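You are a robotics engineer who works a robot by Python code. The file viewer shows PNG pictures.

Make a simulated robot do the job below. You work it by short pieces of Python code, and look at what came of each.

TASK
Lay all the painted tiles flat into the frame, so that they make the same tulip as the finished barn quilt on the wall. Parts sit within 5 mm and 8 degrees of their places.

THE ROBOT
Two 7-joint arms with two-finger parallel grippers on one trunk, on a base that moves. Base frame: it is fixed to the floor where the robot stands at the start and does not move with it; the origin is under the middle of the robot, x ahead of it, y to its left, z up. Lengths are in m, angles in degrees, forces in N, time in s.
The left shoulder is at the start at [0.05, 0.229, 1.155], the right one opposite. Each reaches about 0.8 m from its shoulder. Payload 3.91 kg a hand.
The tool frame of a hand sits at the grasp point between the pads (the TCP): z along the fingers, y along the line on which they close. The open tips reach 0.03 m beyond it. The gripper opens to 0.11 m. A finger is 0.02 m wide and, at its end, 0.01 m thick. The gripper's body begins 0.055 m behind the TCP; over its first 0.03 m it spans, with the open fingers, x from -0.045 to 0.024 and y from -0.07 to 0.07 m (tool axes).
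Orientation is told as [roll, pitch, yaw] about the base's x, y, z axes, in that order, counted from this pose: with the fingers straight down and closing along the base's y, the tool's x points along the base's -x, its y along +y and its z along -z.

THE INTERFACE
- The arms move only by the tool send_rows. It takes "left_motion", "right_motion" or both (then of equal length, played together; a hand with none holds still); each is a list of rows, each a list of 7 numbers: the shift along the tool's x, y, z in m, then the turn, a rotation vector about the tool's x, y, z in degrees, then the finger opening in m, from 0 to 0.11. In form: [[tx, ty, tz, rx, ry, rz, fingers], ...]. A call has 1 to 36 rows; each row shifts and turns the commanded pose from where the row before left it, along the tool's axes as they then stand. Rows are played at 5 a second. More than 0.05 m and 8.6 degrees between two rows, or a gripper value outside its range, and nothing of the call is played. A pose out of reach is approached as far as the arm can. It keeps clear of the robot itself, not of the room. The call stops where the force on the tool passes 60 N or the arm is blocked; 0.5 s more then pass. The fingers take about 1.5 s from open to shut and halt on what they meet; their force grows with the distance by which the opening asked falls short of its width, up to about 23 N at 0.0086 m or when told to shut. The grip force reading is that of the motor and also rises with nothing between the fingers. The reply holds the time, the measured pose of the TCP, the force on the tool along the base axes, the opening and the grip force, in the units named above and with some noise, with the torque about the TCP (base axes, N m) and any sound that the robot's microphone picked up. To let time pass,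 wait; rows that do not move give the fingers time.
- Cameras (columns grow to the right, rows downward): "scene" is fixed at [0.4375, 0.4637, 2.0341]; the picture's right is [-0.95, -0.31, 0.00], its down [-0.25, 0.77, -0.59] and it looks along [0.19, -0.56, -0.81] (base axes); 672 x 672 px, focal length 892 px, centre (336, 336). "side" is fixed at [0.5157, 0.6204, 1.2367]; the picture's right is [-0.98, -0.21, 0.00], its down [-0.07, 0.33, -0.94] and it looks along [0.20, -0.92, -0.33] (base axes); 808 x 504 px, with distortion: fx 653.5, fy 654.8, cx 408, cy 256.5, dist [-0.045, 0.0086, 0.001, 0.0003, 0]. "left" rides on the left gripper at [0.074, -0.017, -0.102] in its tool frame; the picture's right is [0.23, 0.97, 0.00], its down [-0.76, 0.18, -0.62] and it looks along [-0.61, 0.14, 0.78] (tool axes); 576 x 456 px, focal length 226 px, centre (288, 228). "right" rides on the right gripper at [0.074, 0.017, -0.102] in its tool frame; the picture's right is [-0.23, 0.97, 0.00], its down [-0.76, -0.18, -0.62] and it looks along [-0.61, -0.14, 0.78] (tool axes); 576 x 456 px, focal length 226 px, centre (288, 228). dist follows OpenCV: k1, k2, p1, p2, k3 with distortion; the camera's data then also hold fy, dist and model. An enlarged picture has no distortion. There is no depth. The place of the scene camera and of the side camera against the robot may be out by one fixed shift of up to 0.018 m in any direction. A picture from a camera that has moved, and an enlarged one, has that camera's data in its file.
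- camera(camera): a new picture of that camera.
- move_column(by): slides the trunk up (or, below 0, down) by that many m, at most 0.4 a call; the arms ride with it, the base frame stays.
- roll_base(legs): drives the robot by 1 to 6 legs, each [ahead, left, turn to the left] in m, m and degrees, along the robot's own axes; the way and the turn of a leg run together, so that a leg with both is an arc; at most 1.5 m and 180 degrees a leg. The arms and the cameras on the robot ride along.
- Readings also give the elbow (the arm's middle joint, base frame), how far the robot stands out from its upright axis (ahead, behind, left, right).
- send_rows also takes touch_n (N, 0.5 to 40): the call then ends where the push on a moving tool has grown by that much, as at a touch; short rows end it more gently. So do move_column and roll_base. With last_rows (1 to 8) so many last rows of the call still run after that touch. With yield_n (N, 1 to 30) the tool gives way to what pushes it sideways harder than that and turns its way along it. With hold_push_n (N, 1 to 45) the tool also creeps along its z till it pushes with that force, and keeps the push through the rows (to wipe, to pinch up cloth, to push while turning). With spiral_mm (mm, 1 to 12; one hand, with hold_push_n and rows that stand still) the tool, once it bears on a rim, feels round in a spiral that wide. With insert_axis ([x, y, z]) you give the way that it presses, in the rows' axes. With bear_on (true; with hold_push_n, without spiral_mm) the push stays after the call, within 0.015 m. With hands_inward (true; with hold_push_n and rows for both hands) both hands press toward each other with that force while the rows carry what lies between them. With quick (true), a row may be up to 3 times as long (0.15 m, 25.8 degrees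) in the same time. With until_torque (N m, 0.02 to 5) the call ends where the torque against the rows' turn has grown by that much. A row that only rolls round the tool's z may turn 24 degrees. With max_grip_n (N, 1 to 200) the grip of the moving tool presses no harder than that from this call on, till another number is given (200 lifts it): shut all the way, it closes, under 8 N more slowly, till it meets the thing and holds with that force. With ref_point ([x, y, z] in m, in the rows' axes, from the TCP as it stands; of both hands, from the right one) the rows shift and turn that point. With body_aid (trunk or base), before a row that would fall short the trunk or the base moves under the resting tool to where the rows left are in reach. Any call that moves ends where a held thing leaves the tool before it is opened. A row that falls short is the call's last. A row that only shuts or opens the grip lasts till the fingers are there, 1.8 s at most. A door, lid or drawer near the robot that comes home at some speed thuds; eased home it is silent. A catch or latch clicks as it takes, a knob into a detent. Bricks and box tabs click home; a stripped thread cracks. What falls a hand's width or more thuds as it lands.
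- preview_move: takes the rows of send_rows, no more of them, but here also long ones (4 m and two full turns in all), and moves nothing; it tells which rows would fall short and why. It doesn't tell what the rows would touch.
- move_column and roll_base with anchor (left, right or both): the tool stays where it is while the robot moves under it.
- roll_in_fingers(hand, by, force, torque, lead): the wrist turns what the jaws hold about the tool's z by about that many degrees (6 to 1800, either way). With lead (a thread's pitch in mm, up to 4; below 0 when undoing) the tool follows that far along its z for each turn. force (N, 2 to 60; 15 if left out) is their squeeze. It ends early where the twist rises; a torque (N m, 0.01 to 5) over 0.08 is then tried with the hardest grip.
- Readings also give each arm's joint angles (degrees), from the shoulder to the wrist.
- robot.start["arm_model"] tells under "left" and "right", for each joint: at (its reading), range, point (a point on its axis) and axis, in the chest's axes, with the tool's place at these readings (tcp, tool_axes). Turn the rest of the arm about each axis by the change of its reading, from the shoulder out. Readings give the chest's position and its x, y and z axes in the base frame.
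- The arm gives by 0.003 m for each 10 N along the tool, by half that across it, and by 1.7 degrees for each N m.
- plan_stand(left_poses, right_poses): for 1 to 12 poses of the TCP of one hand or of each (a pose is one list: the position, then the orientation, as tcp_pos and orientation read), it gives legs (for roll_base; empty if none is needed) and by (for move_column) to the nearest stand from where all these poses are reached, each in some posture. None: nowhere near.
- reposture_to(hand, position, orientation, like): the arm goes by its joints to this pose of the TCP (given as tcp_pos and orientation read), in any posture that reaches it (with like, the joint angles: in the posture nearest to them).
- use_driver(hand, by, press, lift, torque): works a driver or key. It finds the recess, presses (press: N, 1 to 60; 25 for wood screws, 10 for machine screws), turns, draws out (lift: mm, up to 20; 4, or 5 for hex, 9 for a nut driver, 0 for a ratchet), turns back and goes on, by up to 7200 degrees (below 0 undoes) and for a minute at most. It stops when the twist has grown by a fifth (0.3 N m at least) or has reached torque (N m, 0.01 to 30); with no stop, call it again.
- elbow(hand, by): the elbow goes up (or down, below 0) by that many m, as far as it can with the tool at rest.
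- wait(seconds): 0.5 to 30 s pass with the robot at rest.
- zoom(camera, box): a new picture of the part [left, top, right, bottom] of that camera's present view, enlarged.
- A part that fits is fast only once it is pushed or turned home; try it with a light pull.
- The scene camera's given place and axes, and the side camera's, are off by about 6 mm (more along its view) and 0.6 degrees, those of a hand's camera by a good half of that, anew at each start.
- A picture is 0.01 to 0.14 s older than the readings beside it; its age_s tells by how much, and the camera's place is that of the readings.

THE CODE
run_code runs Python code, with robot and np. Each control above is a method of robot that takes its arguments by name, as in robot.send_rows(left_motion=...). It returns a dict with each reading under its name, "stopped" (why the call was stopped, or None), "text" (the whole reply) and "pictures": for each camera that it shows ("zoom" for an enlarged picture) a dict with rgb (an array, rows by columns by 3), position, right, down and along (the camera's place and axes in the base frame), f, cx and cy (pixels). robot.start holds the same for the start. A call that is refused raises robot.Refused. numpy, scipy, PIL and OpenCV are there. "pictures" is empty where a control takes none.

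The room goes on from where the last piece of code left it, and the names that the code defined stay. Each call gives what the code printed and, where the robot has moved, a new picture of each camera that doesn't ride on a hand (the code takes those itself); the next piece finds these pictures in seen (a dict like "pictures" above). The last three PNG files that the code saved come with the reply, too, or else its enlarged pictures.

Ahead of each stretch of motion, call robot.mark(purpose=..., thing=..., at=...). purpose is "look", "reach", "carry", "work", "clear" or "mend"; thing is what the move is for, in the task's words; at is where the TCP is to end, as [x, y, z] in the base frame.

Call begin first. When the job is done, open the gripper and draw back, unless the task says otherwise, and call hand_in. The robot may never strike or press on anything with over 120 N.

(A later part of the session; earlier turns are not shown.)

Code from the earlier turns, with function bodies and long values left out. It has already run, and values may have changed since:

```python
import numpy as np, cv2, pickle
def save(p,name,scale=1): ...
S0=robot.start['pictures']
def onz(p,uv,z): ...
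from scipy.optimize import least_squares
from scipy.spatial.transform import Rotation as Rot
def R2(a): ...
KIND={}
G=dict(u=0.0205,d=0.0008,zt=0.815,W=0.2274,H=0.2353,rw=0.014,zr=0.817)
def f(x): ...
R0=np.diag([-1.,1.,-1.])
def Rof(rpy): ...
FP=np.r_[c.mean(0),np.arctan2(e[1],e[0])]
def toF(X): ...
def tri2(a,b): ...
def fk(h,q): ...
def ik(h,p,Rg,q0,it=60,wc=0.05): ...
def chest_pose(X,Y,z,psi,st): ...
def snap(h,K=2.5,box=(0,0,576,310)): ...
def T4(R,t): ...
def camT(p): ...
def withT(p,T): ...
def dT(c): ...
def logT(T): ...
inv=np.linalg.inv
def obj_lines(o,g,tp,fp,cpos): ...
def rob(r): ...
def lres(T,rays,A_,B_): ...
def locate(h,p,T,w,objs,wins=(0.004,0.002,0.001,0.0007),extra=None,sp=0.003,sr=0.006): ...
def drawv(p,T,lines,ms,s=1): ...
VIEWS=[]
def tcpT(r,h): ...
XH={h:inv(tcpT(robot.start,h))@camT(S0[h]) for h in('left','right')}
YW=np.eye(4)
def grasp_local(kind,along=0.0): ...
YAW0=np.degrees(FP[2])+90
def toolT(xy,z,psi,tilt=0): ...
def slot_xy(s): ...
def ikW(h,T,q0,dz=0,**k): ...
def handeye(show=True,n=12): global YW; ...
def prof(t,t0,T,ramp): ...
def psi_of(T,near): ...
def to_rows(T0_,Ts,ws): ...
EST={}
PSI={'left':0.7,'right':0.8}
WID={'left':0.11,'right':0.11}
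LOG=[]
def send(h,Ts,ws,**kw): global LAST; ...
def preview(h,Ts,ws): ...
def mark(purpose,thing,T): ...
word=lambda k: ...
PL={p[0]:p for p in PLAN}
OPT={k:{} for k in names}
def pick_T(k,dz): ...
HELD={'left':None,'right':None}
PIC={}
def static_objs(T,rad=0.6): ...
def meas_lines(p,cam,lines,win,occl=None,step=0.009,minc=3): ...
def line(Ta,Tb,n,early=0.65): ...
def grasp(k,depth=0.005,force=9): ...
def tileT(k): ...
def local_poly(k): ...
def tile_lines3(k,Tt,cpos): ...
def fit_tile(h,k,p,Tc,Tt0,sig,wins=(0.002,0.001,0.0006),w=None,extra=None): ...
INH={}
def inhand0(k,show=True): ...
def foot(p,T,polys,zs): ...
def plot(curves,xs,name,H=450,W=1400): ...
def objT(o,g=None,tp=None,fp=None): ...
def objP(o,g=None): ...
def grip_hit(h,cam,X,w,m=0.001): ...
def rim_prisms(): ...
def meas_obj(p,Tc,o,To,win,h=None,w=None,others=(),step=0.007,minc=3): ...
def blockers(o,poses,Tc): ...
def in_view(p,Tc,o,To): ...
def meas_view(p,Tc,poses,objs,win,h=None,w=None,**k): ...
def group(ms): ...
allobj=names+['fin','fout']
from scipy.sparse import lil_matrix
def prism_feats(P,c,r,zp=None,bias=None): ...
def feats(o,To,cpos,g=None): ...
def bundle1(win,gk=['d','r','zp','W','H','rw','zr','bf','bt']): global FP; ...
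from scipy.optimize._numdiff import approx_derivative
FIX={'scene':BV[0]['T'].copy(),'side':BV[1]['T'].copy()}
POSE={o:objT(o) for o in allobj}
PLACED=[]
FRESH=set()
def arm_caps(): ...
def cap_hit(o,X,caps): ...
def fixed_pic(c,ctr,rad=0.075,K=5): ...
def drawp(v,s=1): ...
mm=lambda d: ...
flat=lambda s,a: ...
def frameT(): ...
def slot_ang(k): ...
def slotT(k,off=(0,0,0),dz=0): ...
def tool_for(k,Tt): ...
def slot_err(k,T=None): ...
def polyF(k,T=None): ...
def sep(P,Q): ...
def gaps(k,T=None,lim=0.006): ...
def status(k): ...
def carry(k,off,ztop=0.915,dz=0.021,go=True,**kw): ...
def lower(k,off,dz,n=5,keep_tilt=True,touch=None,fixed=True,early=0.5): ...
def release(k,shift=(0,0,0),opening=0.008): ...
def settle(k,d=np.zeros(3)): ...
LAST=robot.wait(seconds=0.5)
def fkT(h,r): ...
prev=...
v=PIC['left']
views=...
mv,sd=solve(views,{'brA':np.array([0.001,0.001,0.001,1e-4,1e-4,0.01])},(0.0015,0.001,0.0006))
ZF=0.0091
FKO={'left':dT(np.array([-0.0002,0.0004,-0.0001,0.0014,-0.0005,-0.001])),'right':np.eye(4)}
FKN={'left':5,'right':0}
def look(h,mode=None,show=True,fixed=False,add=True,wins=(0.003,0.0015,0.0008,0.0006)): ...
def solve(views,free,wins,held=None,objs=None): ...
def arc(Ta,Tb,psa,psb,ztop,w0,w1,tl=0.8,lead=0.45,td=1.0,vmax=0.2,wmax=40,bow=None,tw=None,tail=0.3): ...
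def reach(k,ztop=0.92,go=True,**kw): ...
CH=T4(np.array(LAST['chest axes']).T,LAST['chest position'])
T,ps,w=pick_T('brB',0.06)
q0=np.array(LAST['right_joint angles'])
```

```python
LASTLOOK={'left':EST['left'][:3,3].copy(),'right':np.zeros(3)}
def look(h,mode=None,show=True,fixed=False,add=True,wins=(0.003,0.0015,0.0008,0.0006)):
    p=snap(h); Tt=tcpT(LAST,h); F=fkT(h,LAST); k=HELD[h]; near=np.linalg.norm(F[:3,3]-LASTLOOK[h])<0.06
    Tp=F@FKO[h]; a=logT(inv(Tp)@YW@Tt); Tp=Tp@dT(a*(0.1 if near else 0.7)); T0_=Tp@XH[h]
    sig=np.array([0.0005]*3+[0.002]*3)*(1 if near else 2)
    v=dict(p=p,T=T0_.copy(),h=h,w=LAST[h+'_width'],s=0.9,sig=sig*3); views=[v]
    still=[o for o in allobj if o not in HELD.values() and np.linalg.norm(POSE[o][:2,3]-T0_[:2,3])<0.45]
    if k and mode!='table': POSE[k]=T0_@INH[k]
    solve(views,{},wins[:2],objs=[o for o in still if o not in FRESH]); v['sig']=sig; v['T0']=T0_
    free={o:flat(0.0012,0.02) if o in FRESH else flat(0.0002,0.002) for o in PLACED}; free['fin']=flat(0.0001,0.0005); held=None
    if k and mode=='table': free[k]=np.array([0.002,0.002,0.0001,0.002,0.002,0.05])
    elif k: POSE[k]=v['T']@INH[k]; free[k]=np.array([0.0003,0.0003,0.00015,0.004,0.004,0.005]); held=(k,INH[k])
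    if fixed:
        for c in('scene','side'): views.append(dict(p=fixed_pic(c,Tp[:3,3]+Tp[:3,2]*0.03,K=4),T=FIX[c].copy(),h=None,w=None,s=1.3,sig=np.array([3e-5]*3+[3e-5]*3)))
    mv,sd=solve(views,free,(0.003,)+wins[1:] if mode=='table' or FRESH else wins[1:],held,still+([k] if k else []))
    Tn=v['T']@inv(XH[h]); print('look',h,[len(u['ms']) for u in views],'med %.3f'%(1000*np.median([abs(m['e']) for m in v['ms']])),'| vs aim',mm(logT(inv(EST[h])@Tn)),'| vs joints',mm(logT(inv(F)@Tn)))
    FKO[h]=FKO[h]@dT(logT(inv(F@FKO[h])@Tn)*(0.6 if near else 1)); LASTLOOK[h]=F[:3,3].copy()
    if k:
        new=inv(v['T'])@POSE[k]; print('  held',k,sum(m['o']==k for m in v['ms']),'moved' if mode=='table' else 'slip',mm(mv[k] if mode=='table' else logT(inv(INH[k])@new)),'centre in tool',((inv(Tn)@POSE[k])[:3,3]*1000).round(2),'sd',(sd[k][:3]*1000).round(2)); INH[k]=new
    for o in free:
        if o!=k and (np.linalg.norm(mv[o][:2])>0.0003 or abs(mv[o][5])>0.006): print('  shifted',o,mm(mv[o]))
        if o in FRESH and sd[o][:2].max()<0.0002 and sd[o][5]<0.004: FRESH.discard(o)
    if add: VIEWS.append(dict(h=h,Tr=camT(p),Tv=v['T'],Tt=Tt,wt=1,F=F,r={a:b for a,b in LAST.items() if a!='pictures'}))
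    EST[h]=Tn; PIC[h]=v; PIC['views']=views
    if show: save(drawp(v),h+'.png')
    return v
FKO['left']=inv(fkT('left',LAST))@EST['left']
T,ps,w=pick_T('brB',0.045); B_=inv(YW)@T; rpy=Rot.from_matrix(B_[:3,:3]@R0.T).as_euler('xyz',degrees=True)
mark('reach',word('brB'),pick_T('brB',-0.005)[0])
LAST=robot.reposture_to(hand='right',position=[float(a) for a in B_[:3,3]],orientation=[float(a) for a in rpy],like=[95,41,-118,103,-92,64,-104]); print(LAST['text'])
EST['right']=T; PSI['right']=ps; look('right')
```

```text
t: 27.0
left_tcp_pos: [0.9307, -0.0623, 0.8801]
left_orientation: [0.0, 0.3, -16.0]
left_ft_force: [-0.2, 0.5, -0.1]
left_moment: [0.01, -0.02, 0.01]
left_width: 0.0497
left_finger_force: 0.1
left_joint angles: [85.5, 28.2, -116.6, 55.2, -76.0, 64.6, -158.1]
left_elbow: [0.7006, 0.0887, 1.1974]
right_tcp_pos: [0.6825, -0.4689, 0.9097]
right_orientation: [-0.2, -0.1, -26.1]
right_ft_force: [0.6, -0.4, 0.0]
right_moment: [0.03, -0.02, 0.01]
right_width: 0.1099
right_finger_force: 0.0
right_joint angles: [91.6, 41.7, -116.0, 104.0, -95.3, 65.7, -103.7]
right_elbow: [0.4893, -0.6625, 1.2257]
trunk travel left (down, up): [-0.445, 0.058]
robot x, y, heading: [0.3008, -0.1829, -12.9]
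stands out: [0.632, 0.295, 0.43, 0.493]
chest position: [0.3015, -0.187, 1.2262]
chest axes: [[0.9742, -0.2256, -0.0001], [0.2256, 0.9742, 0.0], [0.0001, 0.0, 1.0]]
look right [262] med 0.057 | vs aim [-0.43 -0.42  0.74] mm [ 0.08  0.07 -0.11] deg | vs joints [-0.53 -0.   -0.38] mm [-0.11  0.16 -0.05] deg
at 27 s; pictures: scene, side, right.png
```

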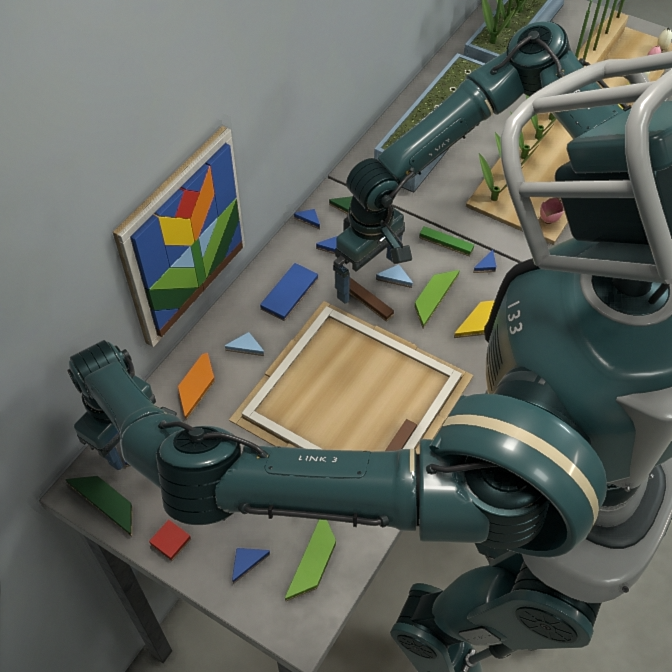

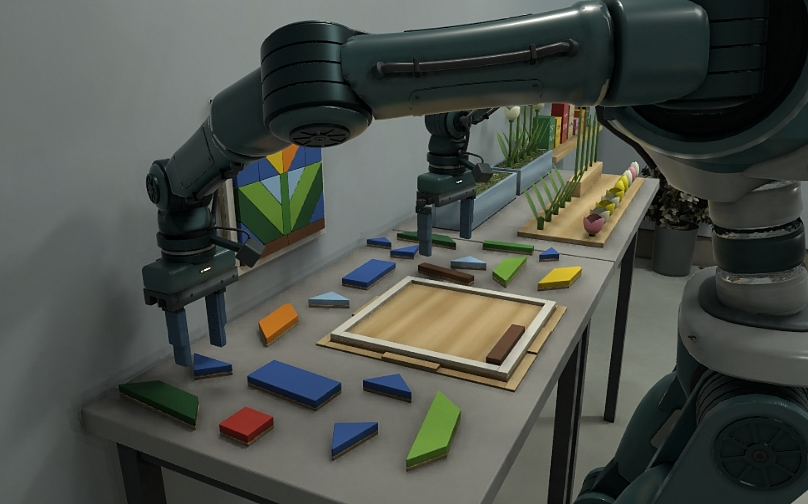

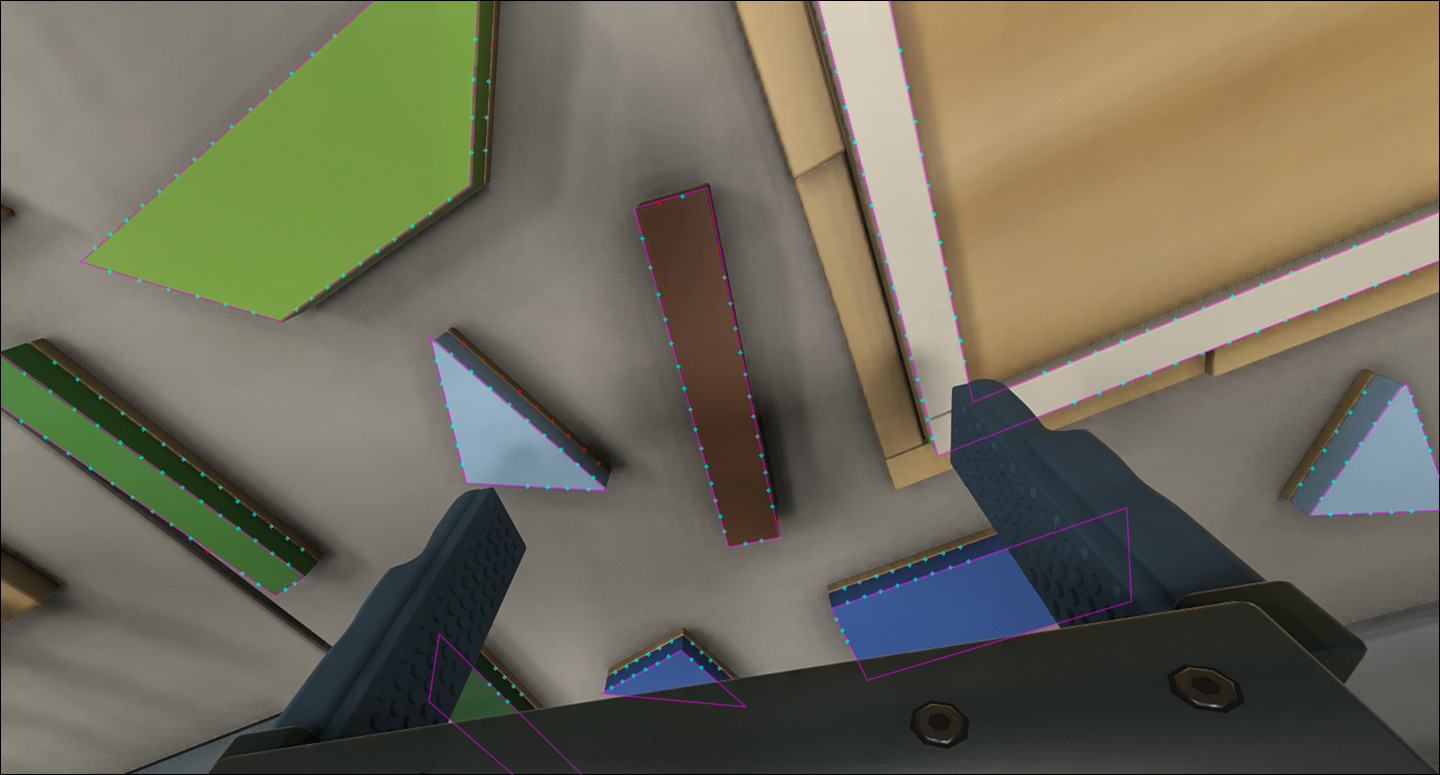

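```python
def grasp(k,depth=0.005,force=9,n=4,narrow=None):
    h=PL[k][1]; T,ps,w=pick_T(k,-depth); Ts=line(EST[h],T,n); mark('reach',word(k),T)
    ws=[WID[h]]*n if narrow is None else [WID[h]+(narrow-WID[h])*min(1,(i+1)/4) for i in range(n)]
    r=send(h,Ts+[T],ws+[0],max_grip_n=force); PSI[h]=ps; HELD[h]=k; look(h,'table',show=False)
    ok=abs(r[h+'_width']-w)<0.003 and not r['stopped']
    if not ok: print('GRIP?',w); save(drawp(PIC[h]),h+'.png')
    return ok
if grasp('brB',0.0055,n=10,narrow=0.035): carry('brB',(0.0012,0.0012,0),dz=0.019)
```

```text
right t 32.2 stop None | off mm [ 0.6  0.4 -0.4] deg [-0.2 -0.1 -0.1] | F [0.5, 0.2, 0.4] w 0.0188 grip 8.6 | j [  87   39 -119   99  -98   60 -104] chest z 1.2265
   ["right joints allow a turn about the tool's z of: [280.0, -70.0]"]
look right [145] med 0.061 | vs aim [-0.26  0.1  -0.05] mm [-0.22  0.12 -0.08] deg | vs joints [0.57 0.22 0.77] mm [-0.02  0.16 -0.09] deg
  held brB 18 moved [-0.13 -0.12 -0.03] mm [-0.01 -0.03  0.06] deg centre in tool [ 0.08 -0.07 24.58] sd [0.18 0.06 0.1 ]
16 every row is in reach
right t 35.6 stop None | off mm [ 0.7 -0.7  1.4] deg [-0.08 -0.29  0.06] | F [-1.4, 0.3, -0.4] w 0.0188 grip 8.3 | j [  79   24 -113  129 -117   76   22] chest z 1.2225
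   ["right joints allow a turn about the tool's z of: [180.0, -220.0]"]
look right [83, 21, 183] med 0.014 | vs aim [ 0.48 -0.6   0.11] mm [-0.21 -0.24  0.24] deg | vs joints [-0.56  0.77 -1.23] mm [ 0.07  0.02 -0.01] deg
  held brB 15 slip [ 0.02 -0.03 -0.03] mm [-0.02 -0.02 -0.04] deg centre in tool [ 0.09 -0.04 24.61] sd [0.21 0.06 0.12]
   brB off slot [0.7  0.79] deg -0.26 height 18.62..19.11 gaps {'rimR': 0.53, 'rimN': 1.74, 'brA': 1.92}
at 36 s; pictures: scene, side, right.png
```

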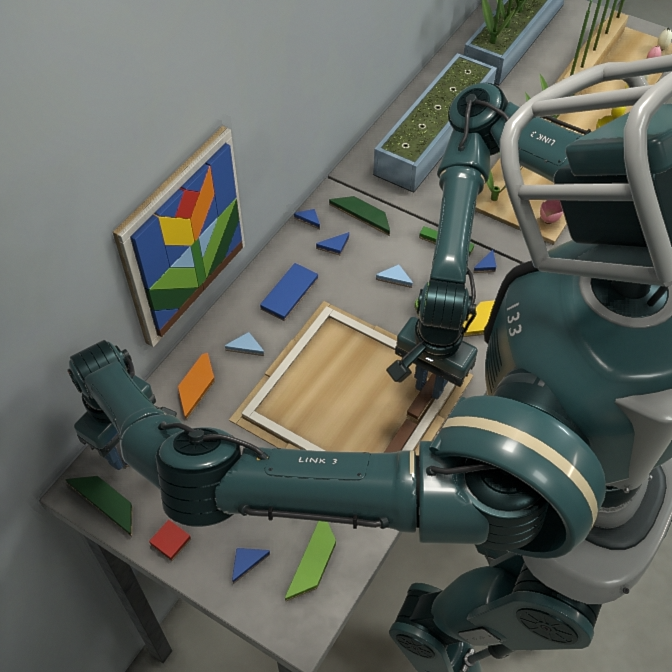

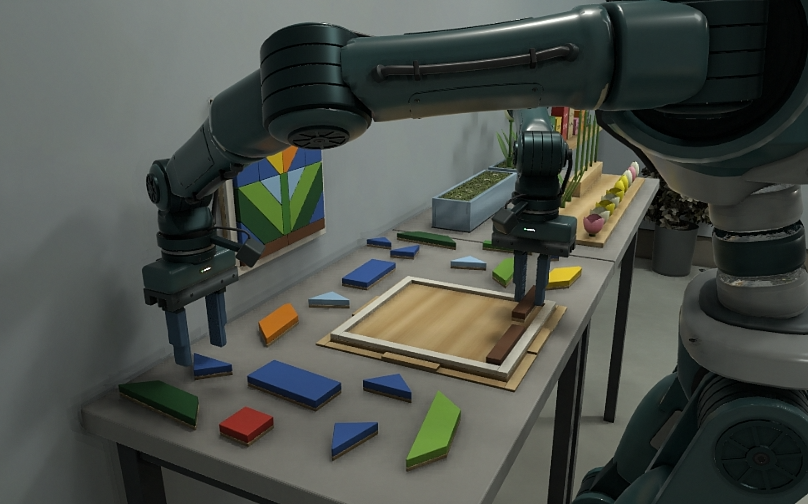

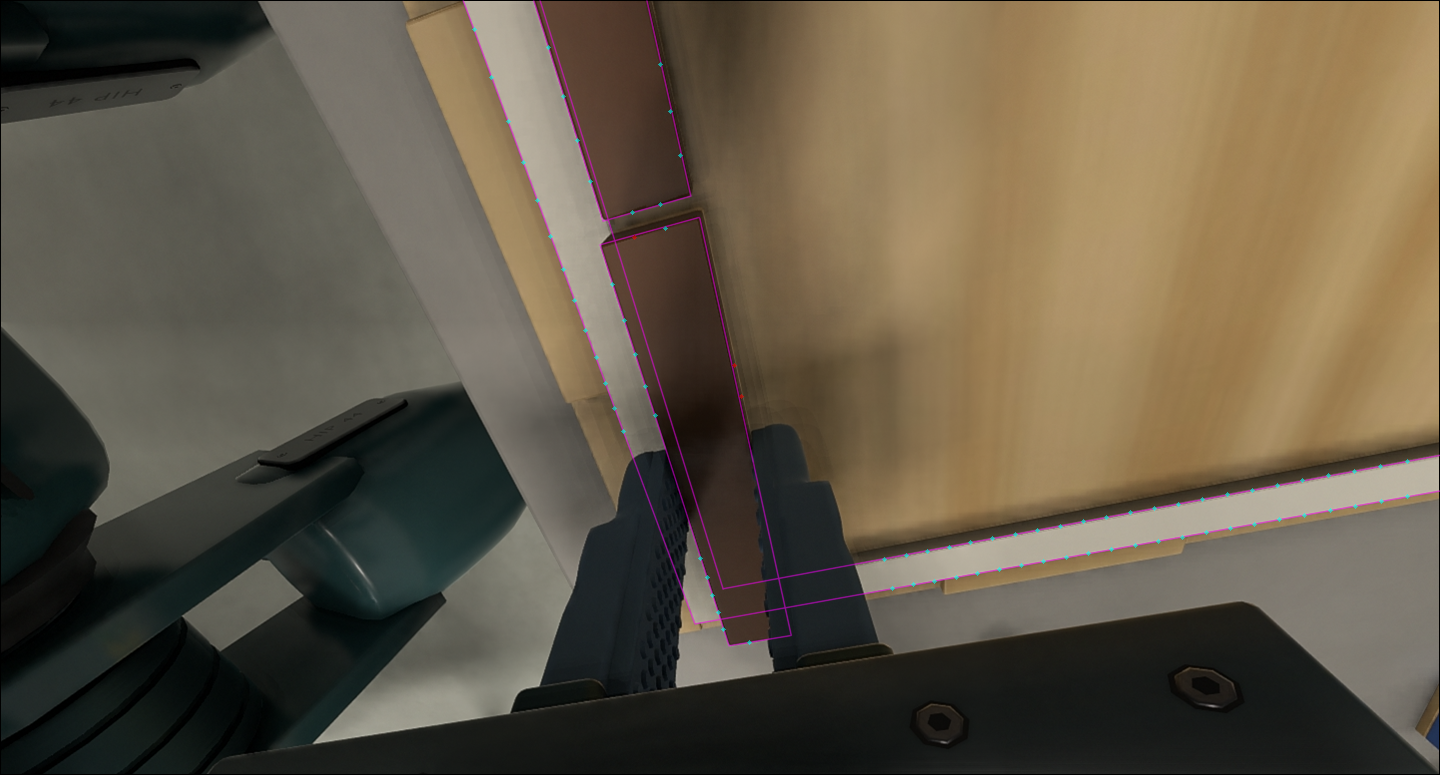

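```python
def insert(k,wps,touch=4,speed=0.02,level=0.5,show=True):
    """wps: (x mm, y mm, turn deg, height mm) from the slot"""
    h=PL[k][1]; e,z,t=slot_err(k); W=np.array([[e[0]*1000,e[1]*1000,np.degrees(e[2]),z*1000]]+[list(w) for w in wps],float)
    d=np.diff(W,axis=0); s=np.r_[0,np.cumsum(np.sqrt((2*d[:,0])**2+(2*d[:,1])**2+d[:,3]**2+(2*d[:,2])**2))]; n=max(2,int(np.ceil(s[-1]/1000/speed/0.2))+1); Ts=[]
    tilt=Rot.from_matrix(Rot.from_euler('z',-np.arctan2(POSE[k][1,0],POSE[k][0,0])).as_matrix()@POSE[k][:3,:3]).as_rotvec()
    for i in range(1,n+1):
        u=prof(i/n,0,1,0.2)*s[-1]; w=[np.interp(u,s,W[:,j]) for j in range(4)]
        Tt=slotT(k,(w[0]/1000,w[1]/1000,np.radians(w[2])),w[3]/1000)@T4(Rot.from_rotvec(tilt*(1-level*min(1,2*i/n))).as_matrix(),np.zeros(3)); Ts.append(tool_for(k,Tt))
    mark('carry',word(k),Ts[-1]); r=send(h,Ts,[0]*n,**({'touch_n':touch} if touch else {})); look(h,fixed=True,show=show); status(k); return r
insert('brB',[(0.7,1.0,0,13),(-0.5,0.6,0,8),(-0.4,0.3,0,4),(-0.2,-0.9,0,0.4)]);
```

```text
right t 37.2 stop None | off mm [ 1.   1.5 -1.7] deg [0.12 0.24 0.09] | F [0.2, 0.5, 0.8] w 0.0188 grip 8.1 | j [  76   24 -115  127 -119   75   21] chest z 1.2224
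   ["right joints allow a turn about the tool's z of: [190.0, -220.0]"]
look right [82, 17, 162] med 0.025 | vs aim [-0.2   0.35 -1.37] mm [0.06 0.21 0.18] deg | vs joints [ 0.03  1.08 -1.31] mm [-0.1   0.    0.08] deg
  held brB 18 slip [-0.06  0.02 -0.  ] mm [-0.02 -0.05  0.02] deg centre in tool [ 0.03 -0.07 24.61] sd [0.23 0.07 0.13]
   brB off slot [-0.08 -0.54] deg -0.15 height 1.61..1.93 gaps {'rimR': 1.32, 'rimN': 0.52, 'brA': 1.48}
at 37 s; pictures: scene, side, right.png
```

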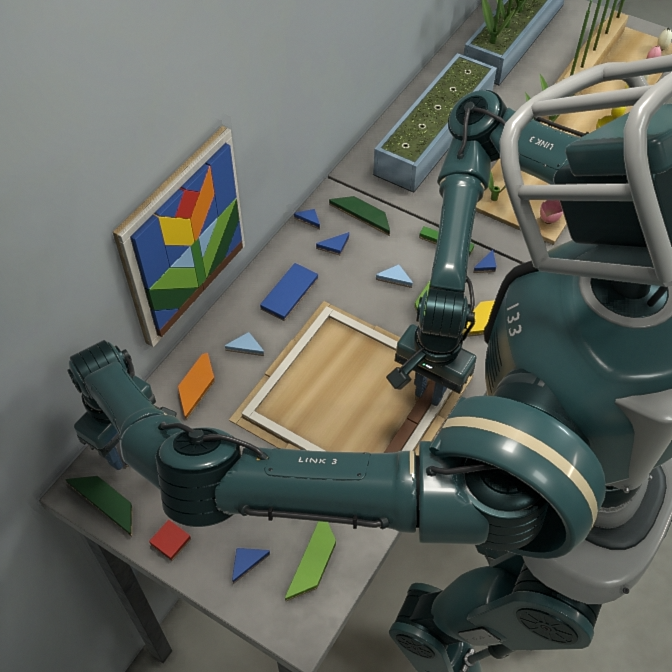

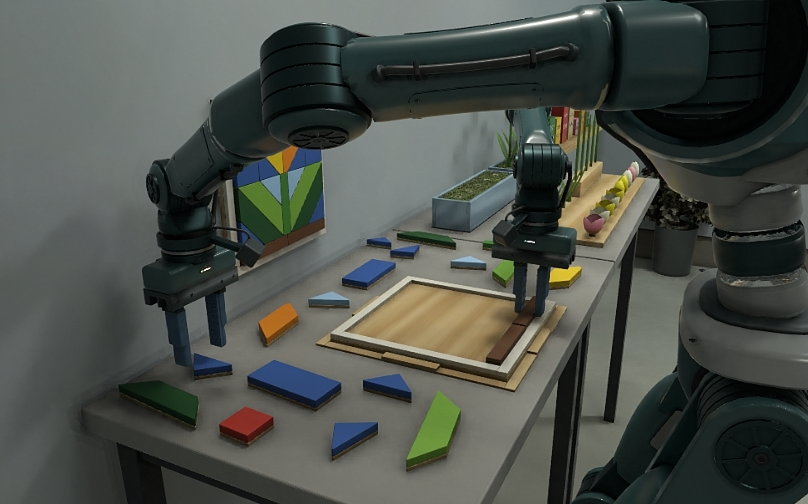

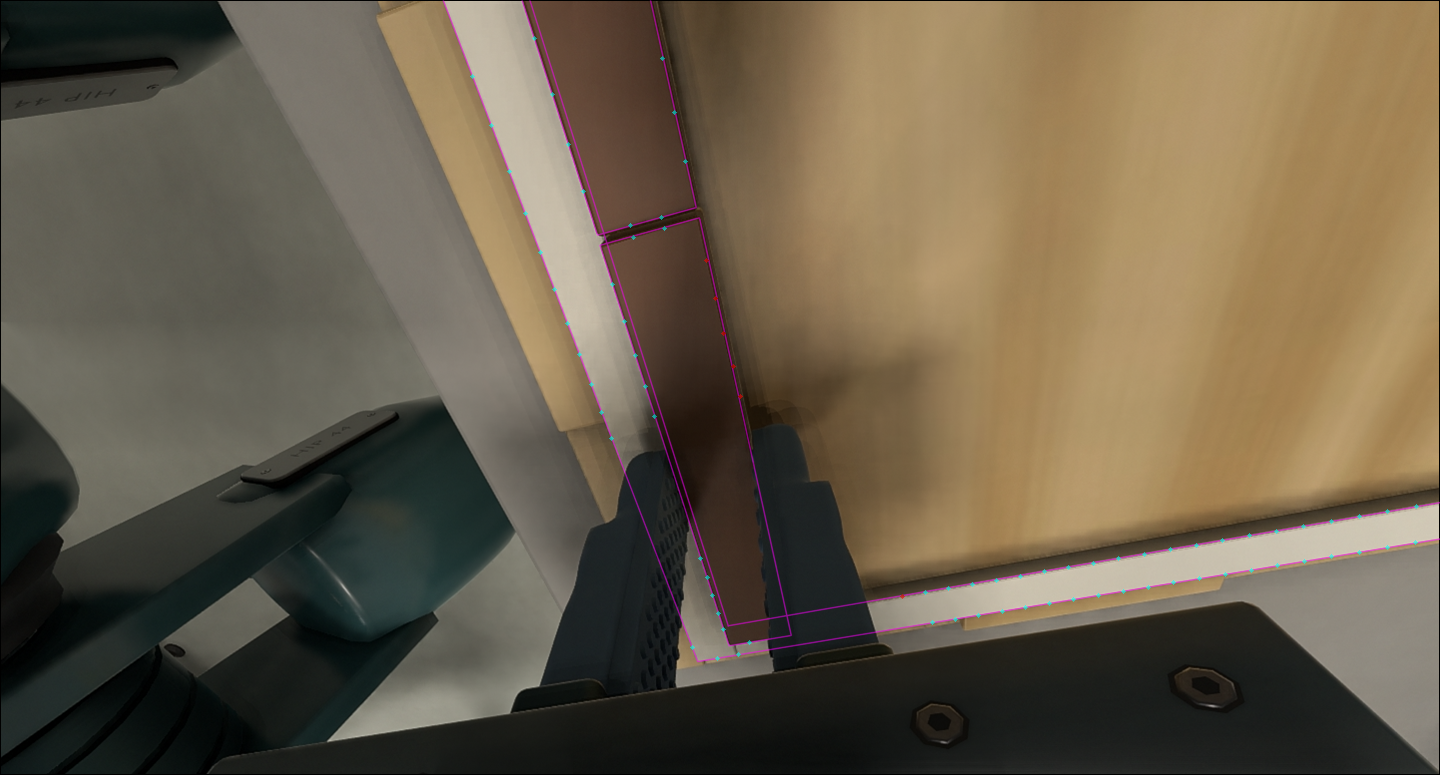

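```python
def release(k,shift=(0,0,0),opening=0.008,show=True):
    h=PL[k][1]; w=grasp_local(KIND[k])[1]; d=frameT()[:3,:3]@np.array(shift,float)/1000; T=EST[h].copy(); T[:3,3]+=d
    Ts=([T,T] if np.any(d) else [])+[T]; mark('clear',word(k),T)
    send(h,Ts,[0]*(len(Ts)-1)+[w+opening]); HELD[h]=None; settle(k,d*0.5); look(h,fixed=True,show=show); status(k)
release('brB',(0,0,-1.5),show=False); status('brA')
reach('dgB')
```

```text
right t 38.1 stop None | off mm [ 0.2 -0.   0.4] deg [0.06 0.03 0.01] | F [0.6, 0.3, -0.1] w 0.0268 grip 0.0 | j [  76   24 -115  127 -120   75   21] chest z 1.2224
   ["right joints allow a turn about the tool's z of: [190.0, -220.0]"]
look right [94, 19, 159] med 0.016 | vs aim [0.16 0.54 1.  ] mm [ 0.07  0.03 -0.03] deg | vs joints [ 0.22  1.48 -1.34] mm [-0.    0.01 -0.05] deg
  shifted brB [-0.06 -0.32  0.  ] mm [0.   0.   0.05] deg
   brB off slot [ 0.   -0.21] deg -0.10 height 0.00..0.01 gaps {'rimR': 1.25, 'rimN': 0.9, 'brA': 1.55}
   brA off slot [-0.52 -0.51] deg -0.16 height 0.01..0.02 gaps {'rimL': 0.72, 'rimN': 0.54, 'brB': 1.55}
reach dgB 18 every row is in reach
right t 42.1 stop None | off mm [-0.2  1.4 -0.9] deg [-0.   -0.1  -0.31] | F [-0.3, 0.5, 0.2] w 0.0501 grip 0.0 | j [  84   46 -111   67  -83   65 -156] chest z 1.2273
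   ["right joints allow a turn about the tool's z of: [330.0, -10.0]"]
look right [76] med 0.051 | vs aim [-1.24  0.62  0.26] mm [-0.34 -0.19 -0.23] deg | vs joints [-1.6  -1.37  0.16] mm [-0.2  -0.07  0.  ] deg
at 42 s; pictures: scene, side, right.png
```

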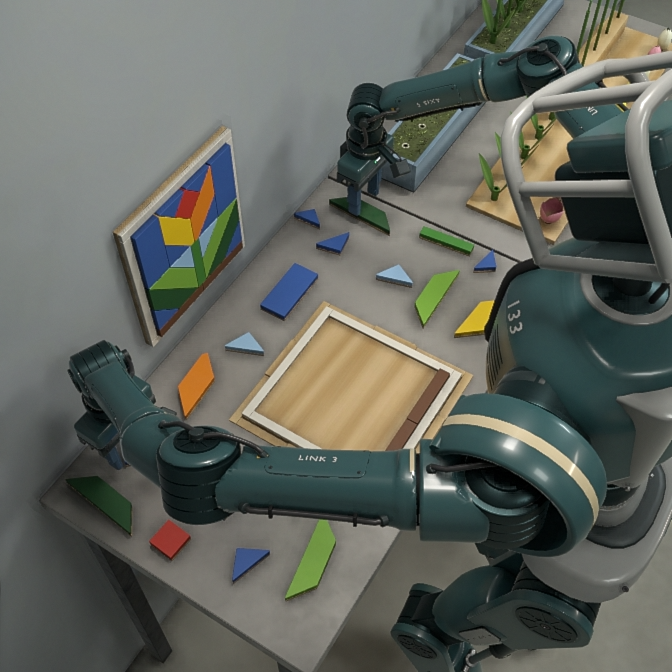

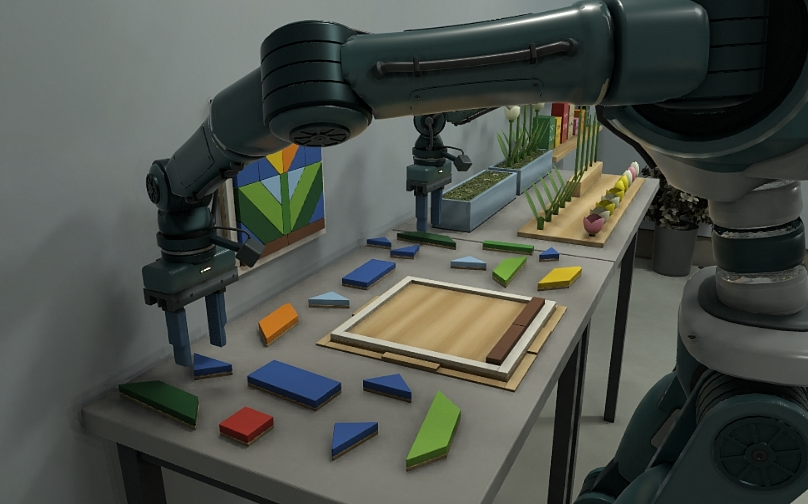

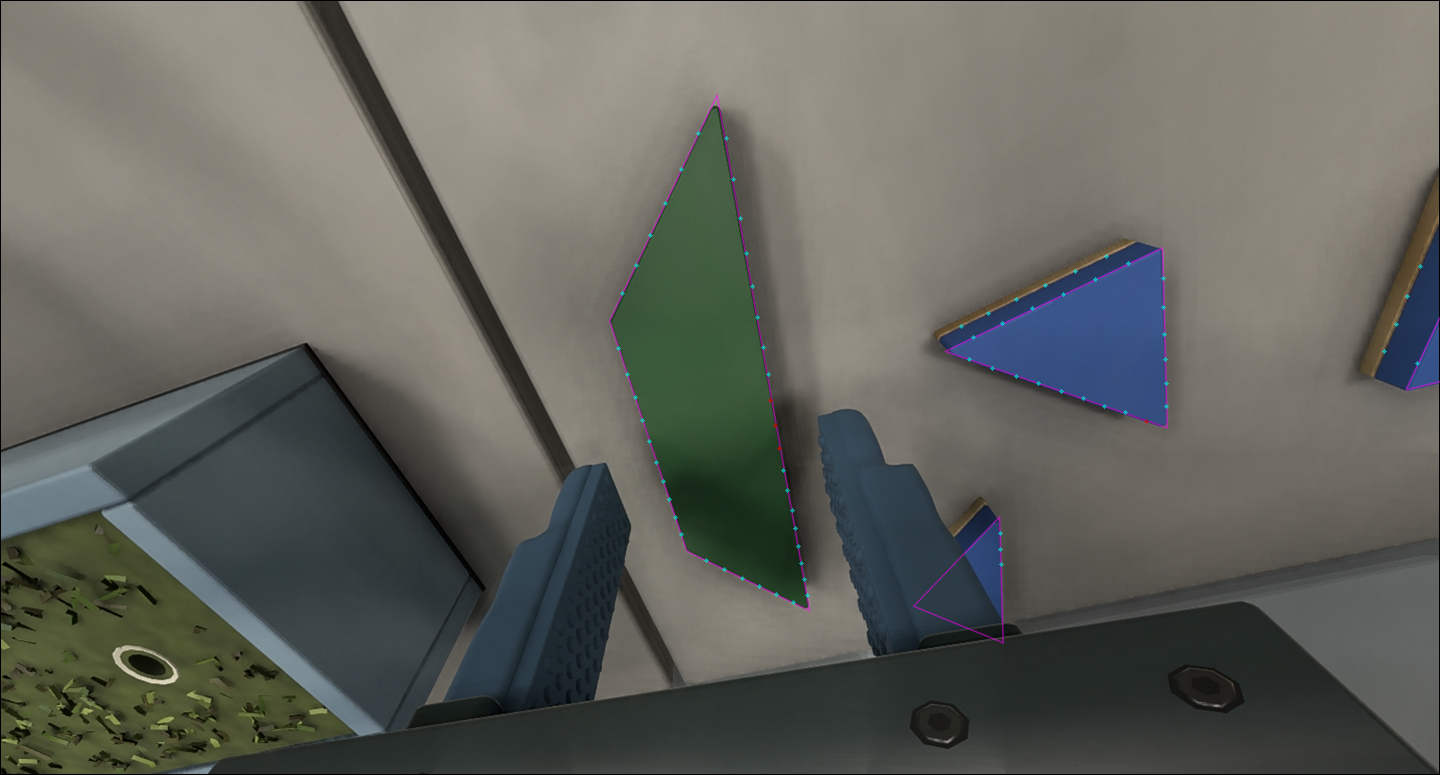

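```python
look('left',show=False)
if grasp('tA',0.0048): carry('tA',(0.002,0.002,0),dz=0.019)
```

```text
look left [133] med 0.047 | vs aim [-0.37 -0.18  0.21] mm [-0.   -0.11 -0.03] deg | vs joints [-0.68 -0.13 -0.27] mm [ 0.01 -0.18 -0.15] deg
left t 44.5 stop None | off mm [-1.5 -0.3  0.2] deg [-0.    0.3   0.12] | F [-0.5, -0.6, -1.5] w 0.0342 grip 8.2 | j [  82   26 -116   51  -76   63 -160] chest z 1.2273
   ["left joints allow a turn about the tool's z of: [10.0, -340.0]"]
look left [110] med 0.041 | vs aim [-1.57 -0.12  0.1 ] mm [0.03 0.1  0.01] deg | vs joints [-1.2  -0.03 -0.51] mm [ 0.05 -0.26 -0.1 ] deg
  held tA 21 moved [-0.14  0.26  0.03] mm [-0.    0.03  0.26] deg centre in tool [ 1.25 -5.73 25.08] sd [0.08 0.09 0.1 ]
16 every row is in reach
left t 48.1 stop None | off mm [ 0.6  1.3 -0.9] deg [-0.16  0.28  0.14] | F [0.9, -0.6, 1.2] w 0.0342 grip 8.5 | j [  90   26 -124  128 -112   63  -29] chest z 1.2277
   ["left joints allow a turn about the tool's z of: [150.0, -230.0]"]
look left [157, 3, 198] med 0.079 | vs aim [0.34 1.07 0.09] mm [-0.04  0.17  0.09] deg | vs joints [-0.64 -1.11  0.29] mm [ 0.01 -0.08 -0.14] deg
  held tA 21 slip [ 0.01  0.02 -0.02] mm [-0.1   0.09 -0.1 ] deg centre in tool [ 1.24 -5.75 25.09] sd [0.11 0.08 0.12]
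  shifted brA [-0.17  0.14 -0.  ] mm [ 0.   -0.    0.37] deg
   tA off slot [1.46 0.97] deg -0.21 height 18.75..18.96 gaps {'rimL': 2.67, 'brA': 2.54}
at 48 s; pictures: scene, side, left.png
```

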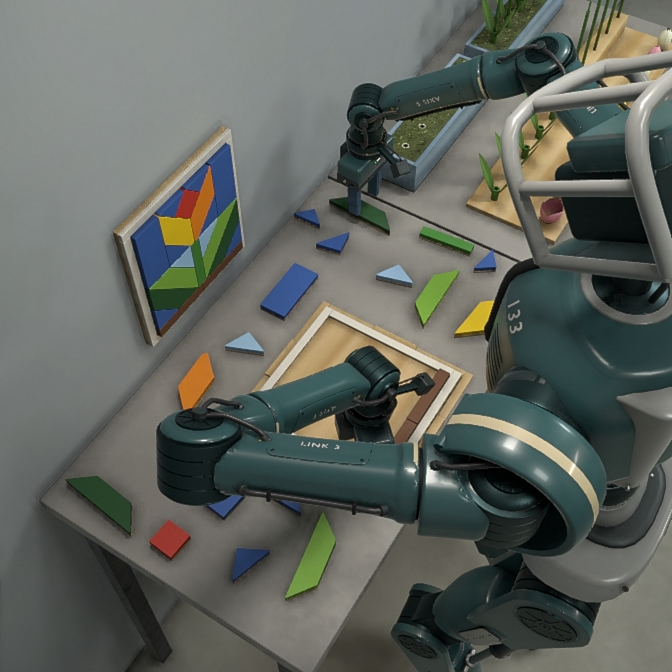

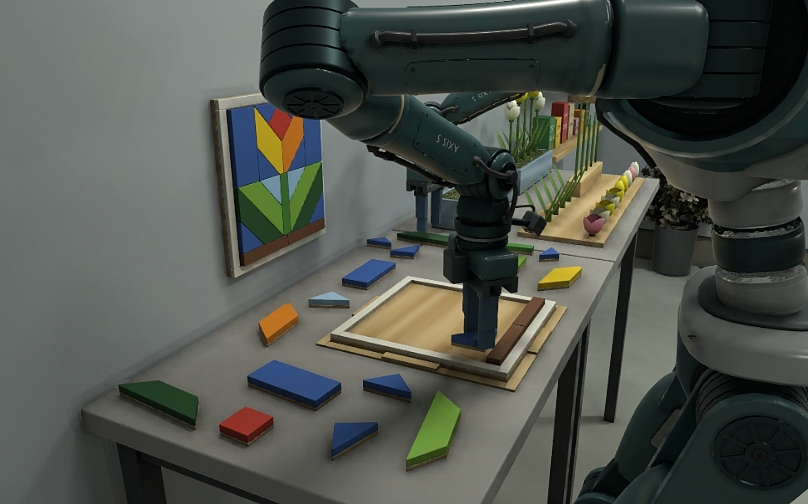

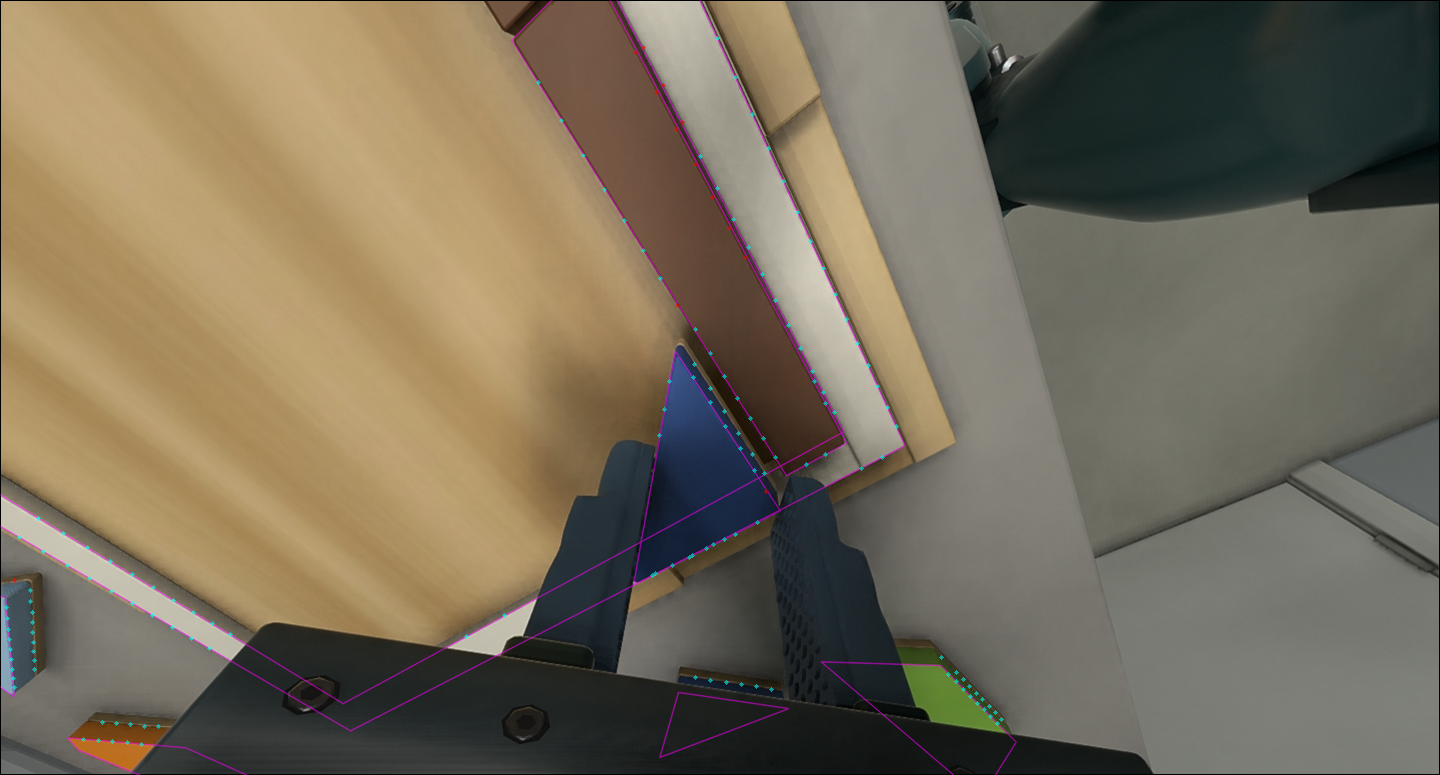

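```python
insert('tA',[(1.3,0.9,0,13),(0.8,0.0,0,7),(-0.5,-1.1,0,5.6)]);
```

```text
left t 49.6 stop None | off mm [ 1.3  0.4 -0.5] deg [-0.01  0.   -0.24] | F [0.3, -0.6, -0.4] w 0.0342 grip 8.2 | j [  90   26 -126  128 -114   62  -27] chest z 1.2209
   ["left joints allow a turn about the tool's z of: [160.0, -240.0]"]
look left [111, 3, 159] med 0.062 | vs aim [ 0.52 -0.02  0.02] mm [ 0.03 -0.05 -0.34] deg | vs joints [ 0.84 -1.06  0.24] mm [ 0.14 -0.06 -0.02] deg
  held tA 15 slip [0.03 0.13 0.06] mm [ 0.    0.08 -0.03] deg centre in tool [ 1.17 -5.87 25.04] sd [0.11 0.14 0.12]
   tA off slot [-0.17 -1.1 ] deg 0.27 height 5.61..5.69 gaps {'rimL': 0.94, 'brA': 0.37}
at 50 s; pictures: scene, side, left.png
```

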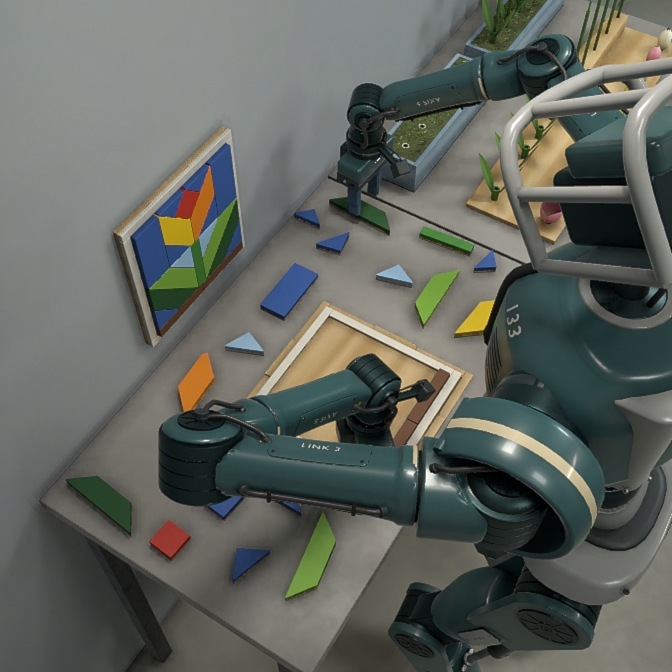

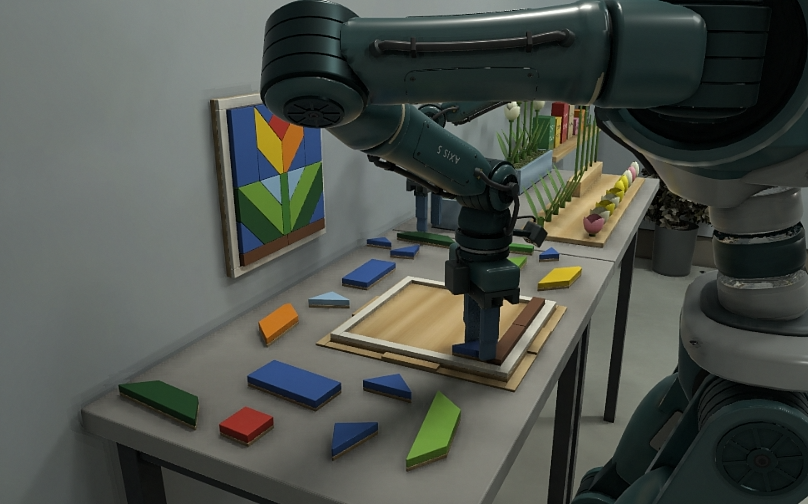

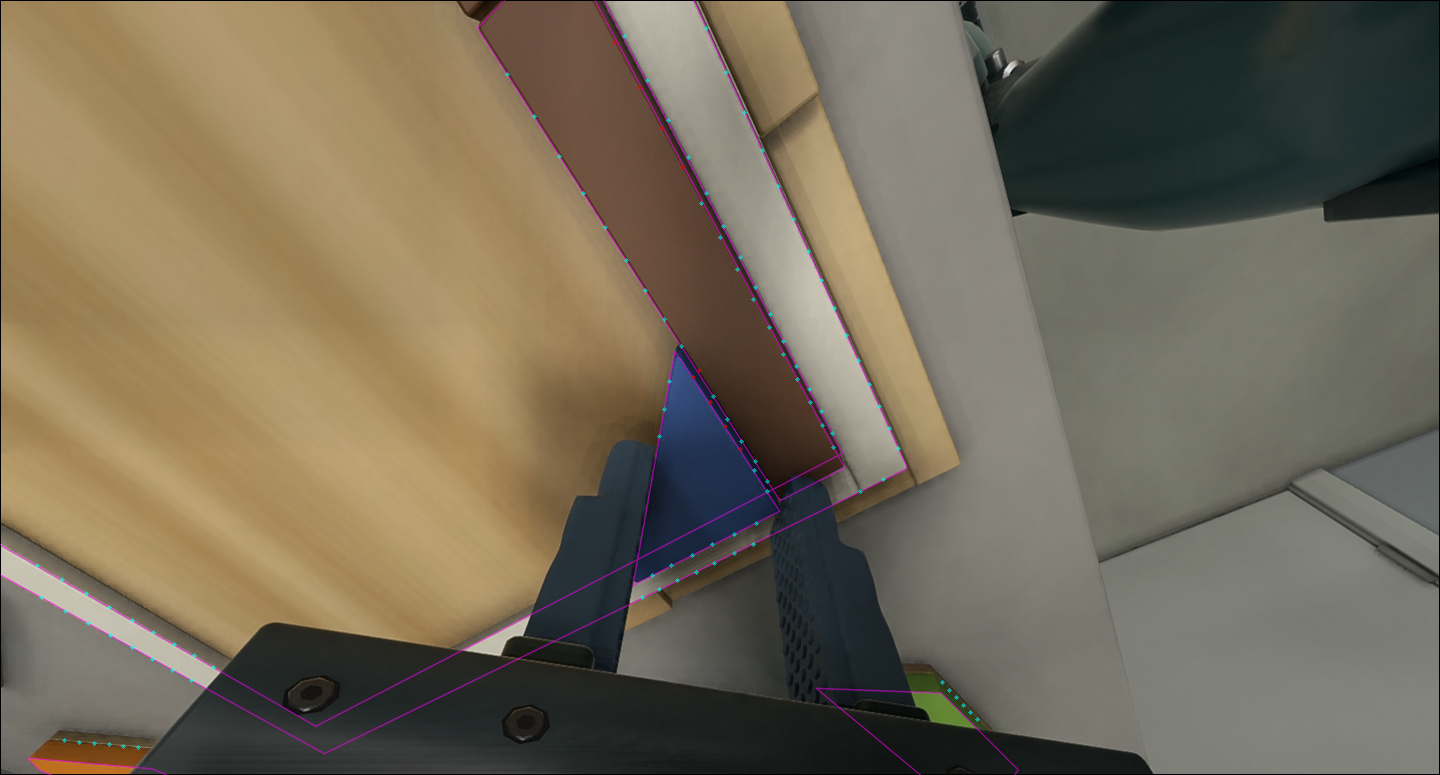

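```python
release('tA')
save(PIC['views'][2]['p'],'a.png',2)
```

```text
left t 50.2 stop None | off mm [ 0.8  0.6 -0.5] deg [-0.14  0.15  0.1 ] | F [0.0, -0.1, -0.1] w 0.0421 grip 0.1 | j [  90   26 -126  128 -113   62  -28] chest z 1.2209
   ["left joints allow a turn about the tool's z of: [160.0, -240.0]"]
look left [111, 3, 156] med 0.057 | vs aim [ 0.03  0.13 -0.04] mm [-0.14  0.12 -0.05] deg | vs joints [ 0.6  -0.38  0.44] mm [-0.01 -0.09 -0.09] deg
  shifted tA [-0.44  0.56 -0.  ] mm [-0.    0.   -0.13] deg
   tA off slot [-0.62 -0.44] deg 0.13 height 0.02..0.02 gaps {'rimL': 0.58, 'brA': 1.03}
at 50 s; pictures: scene, side, left.png, a.png
```

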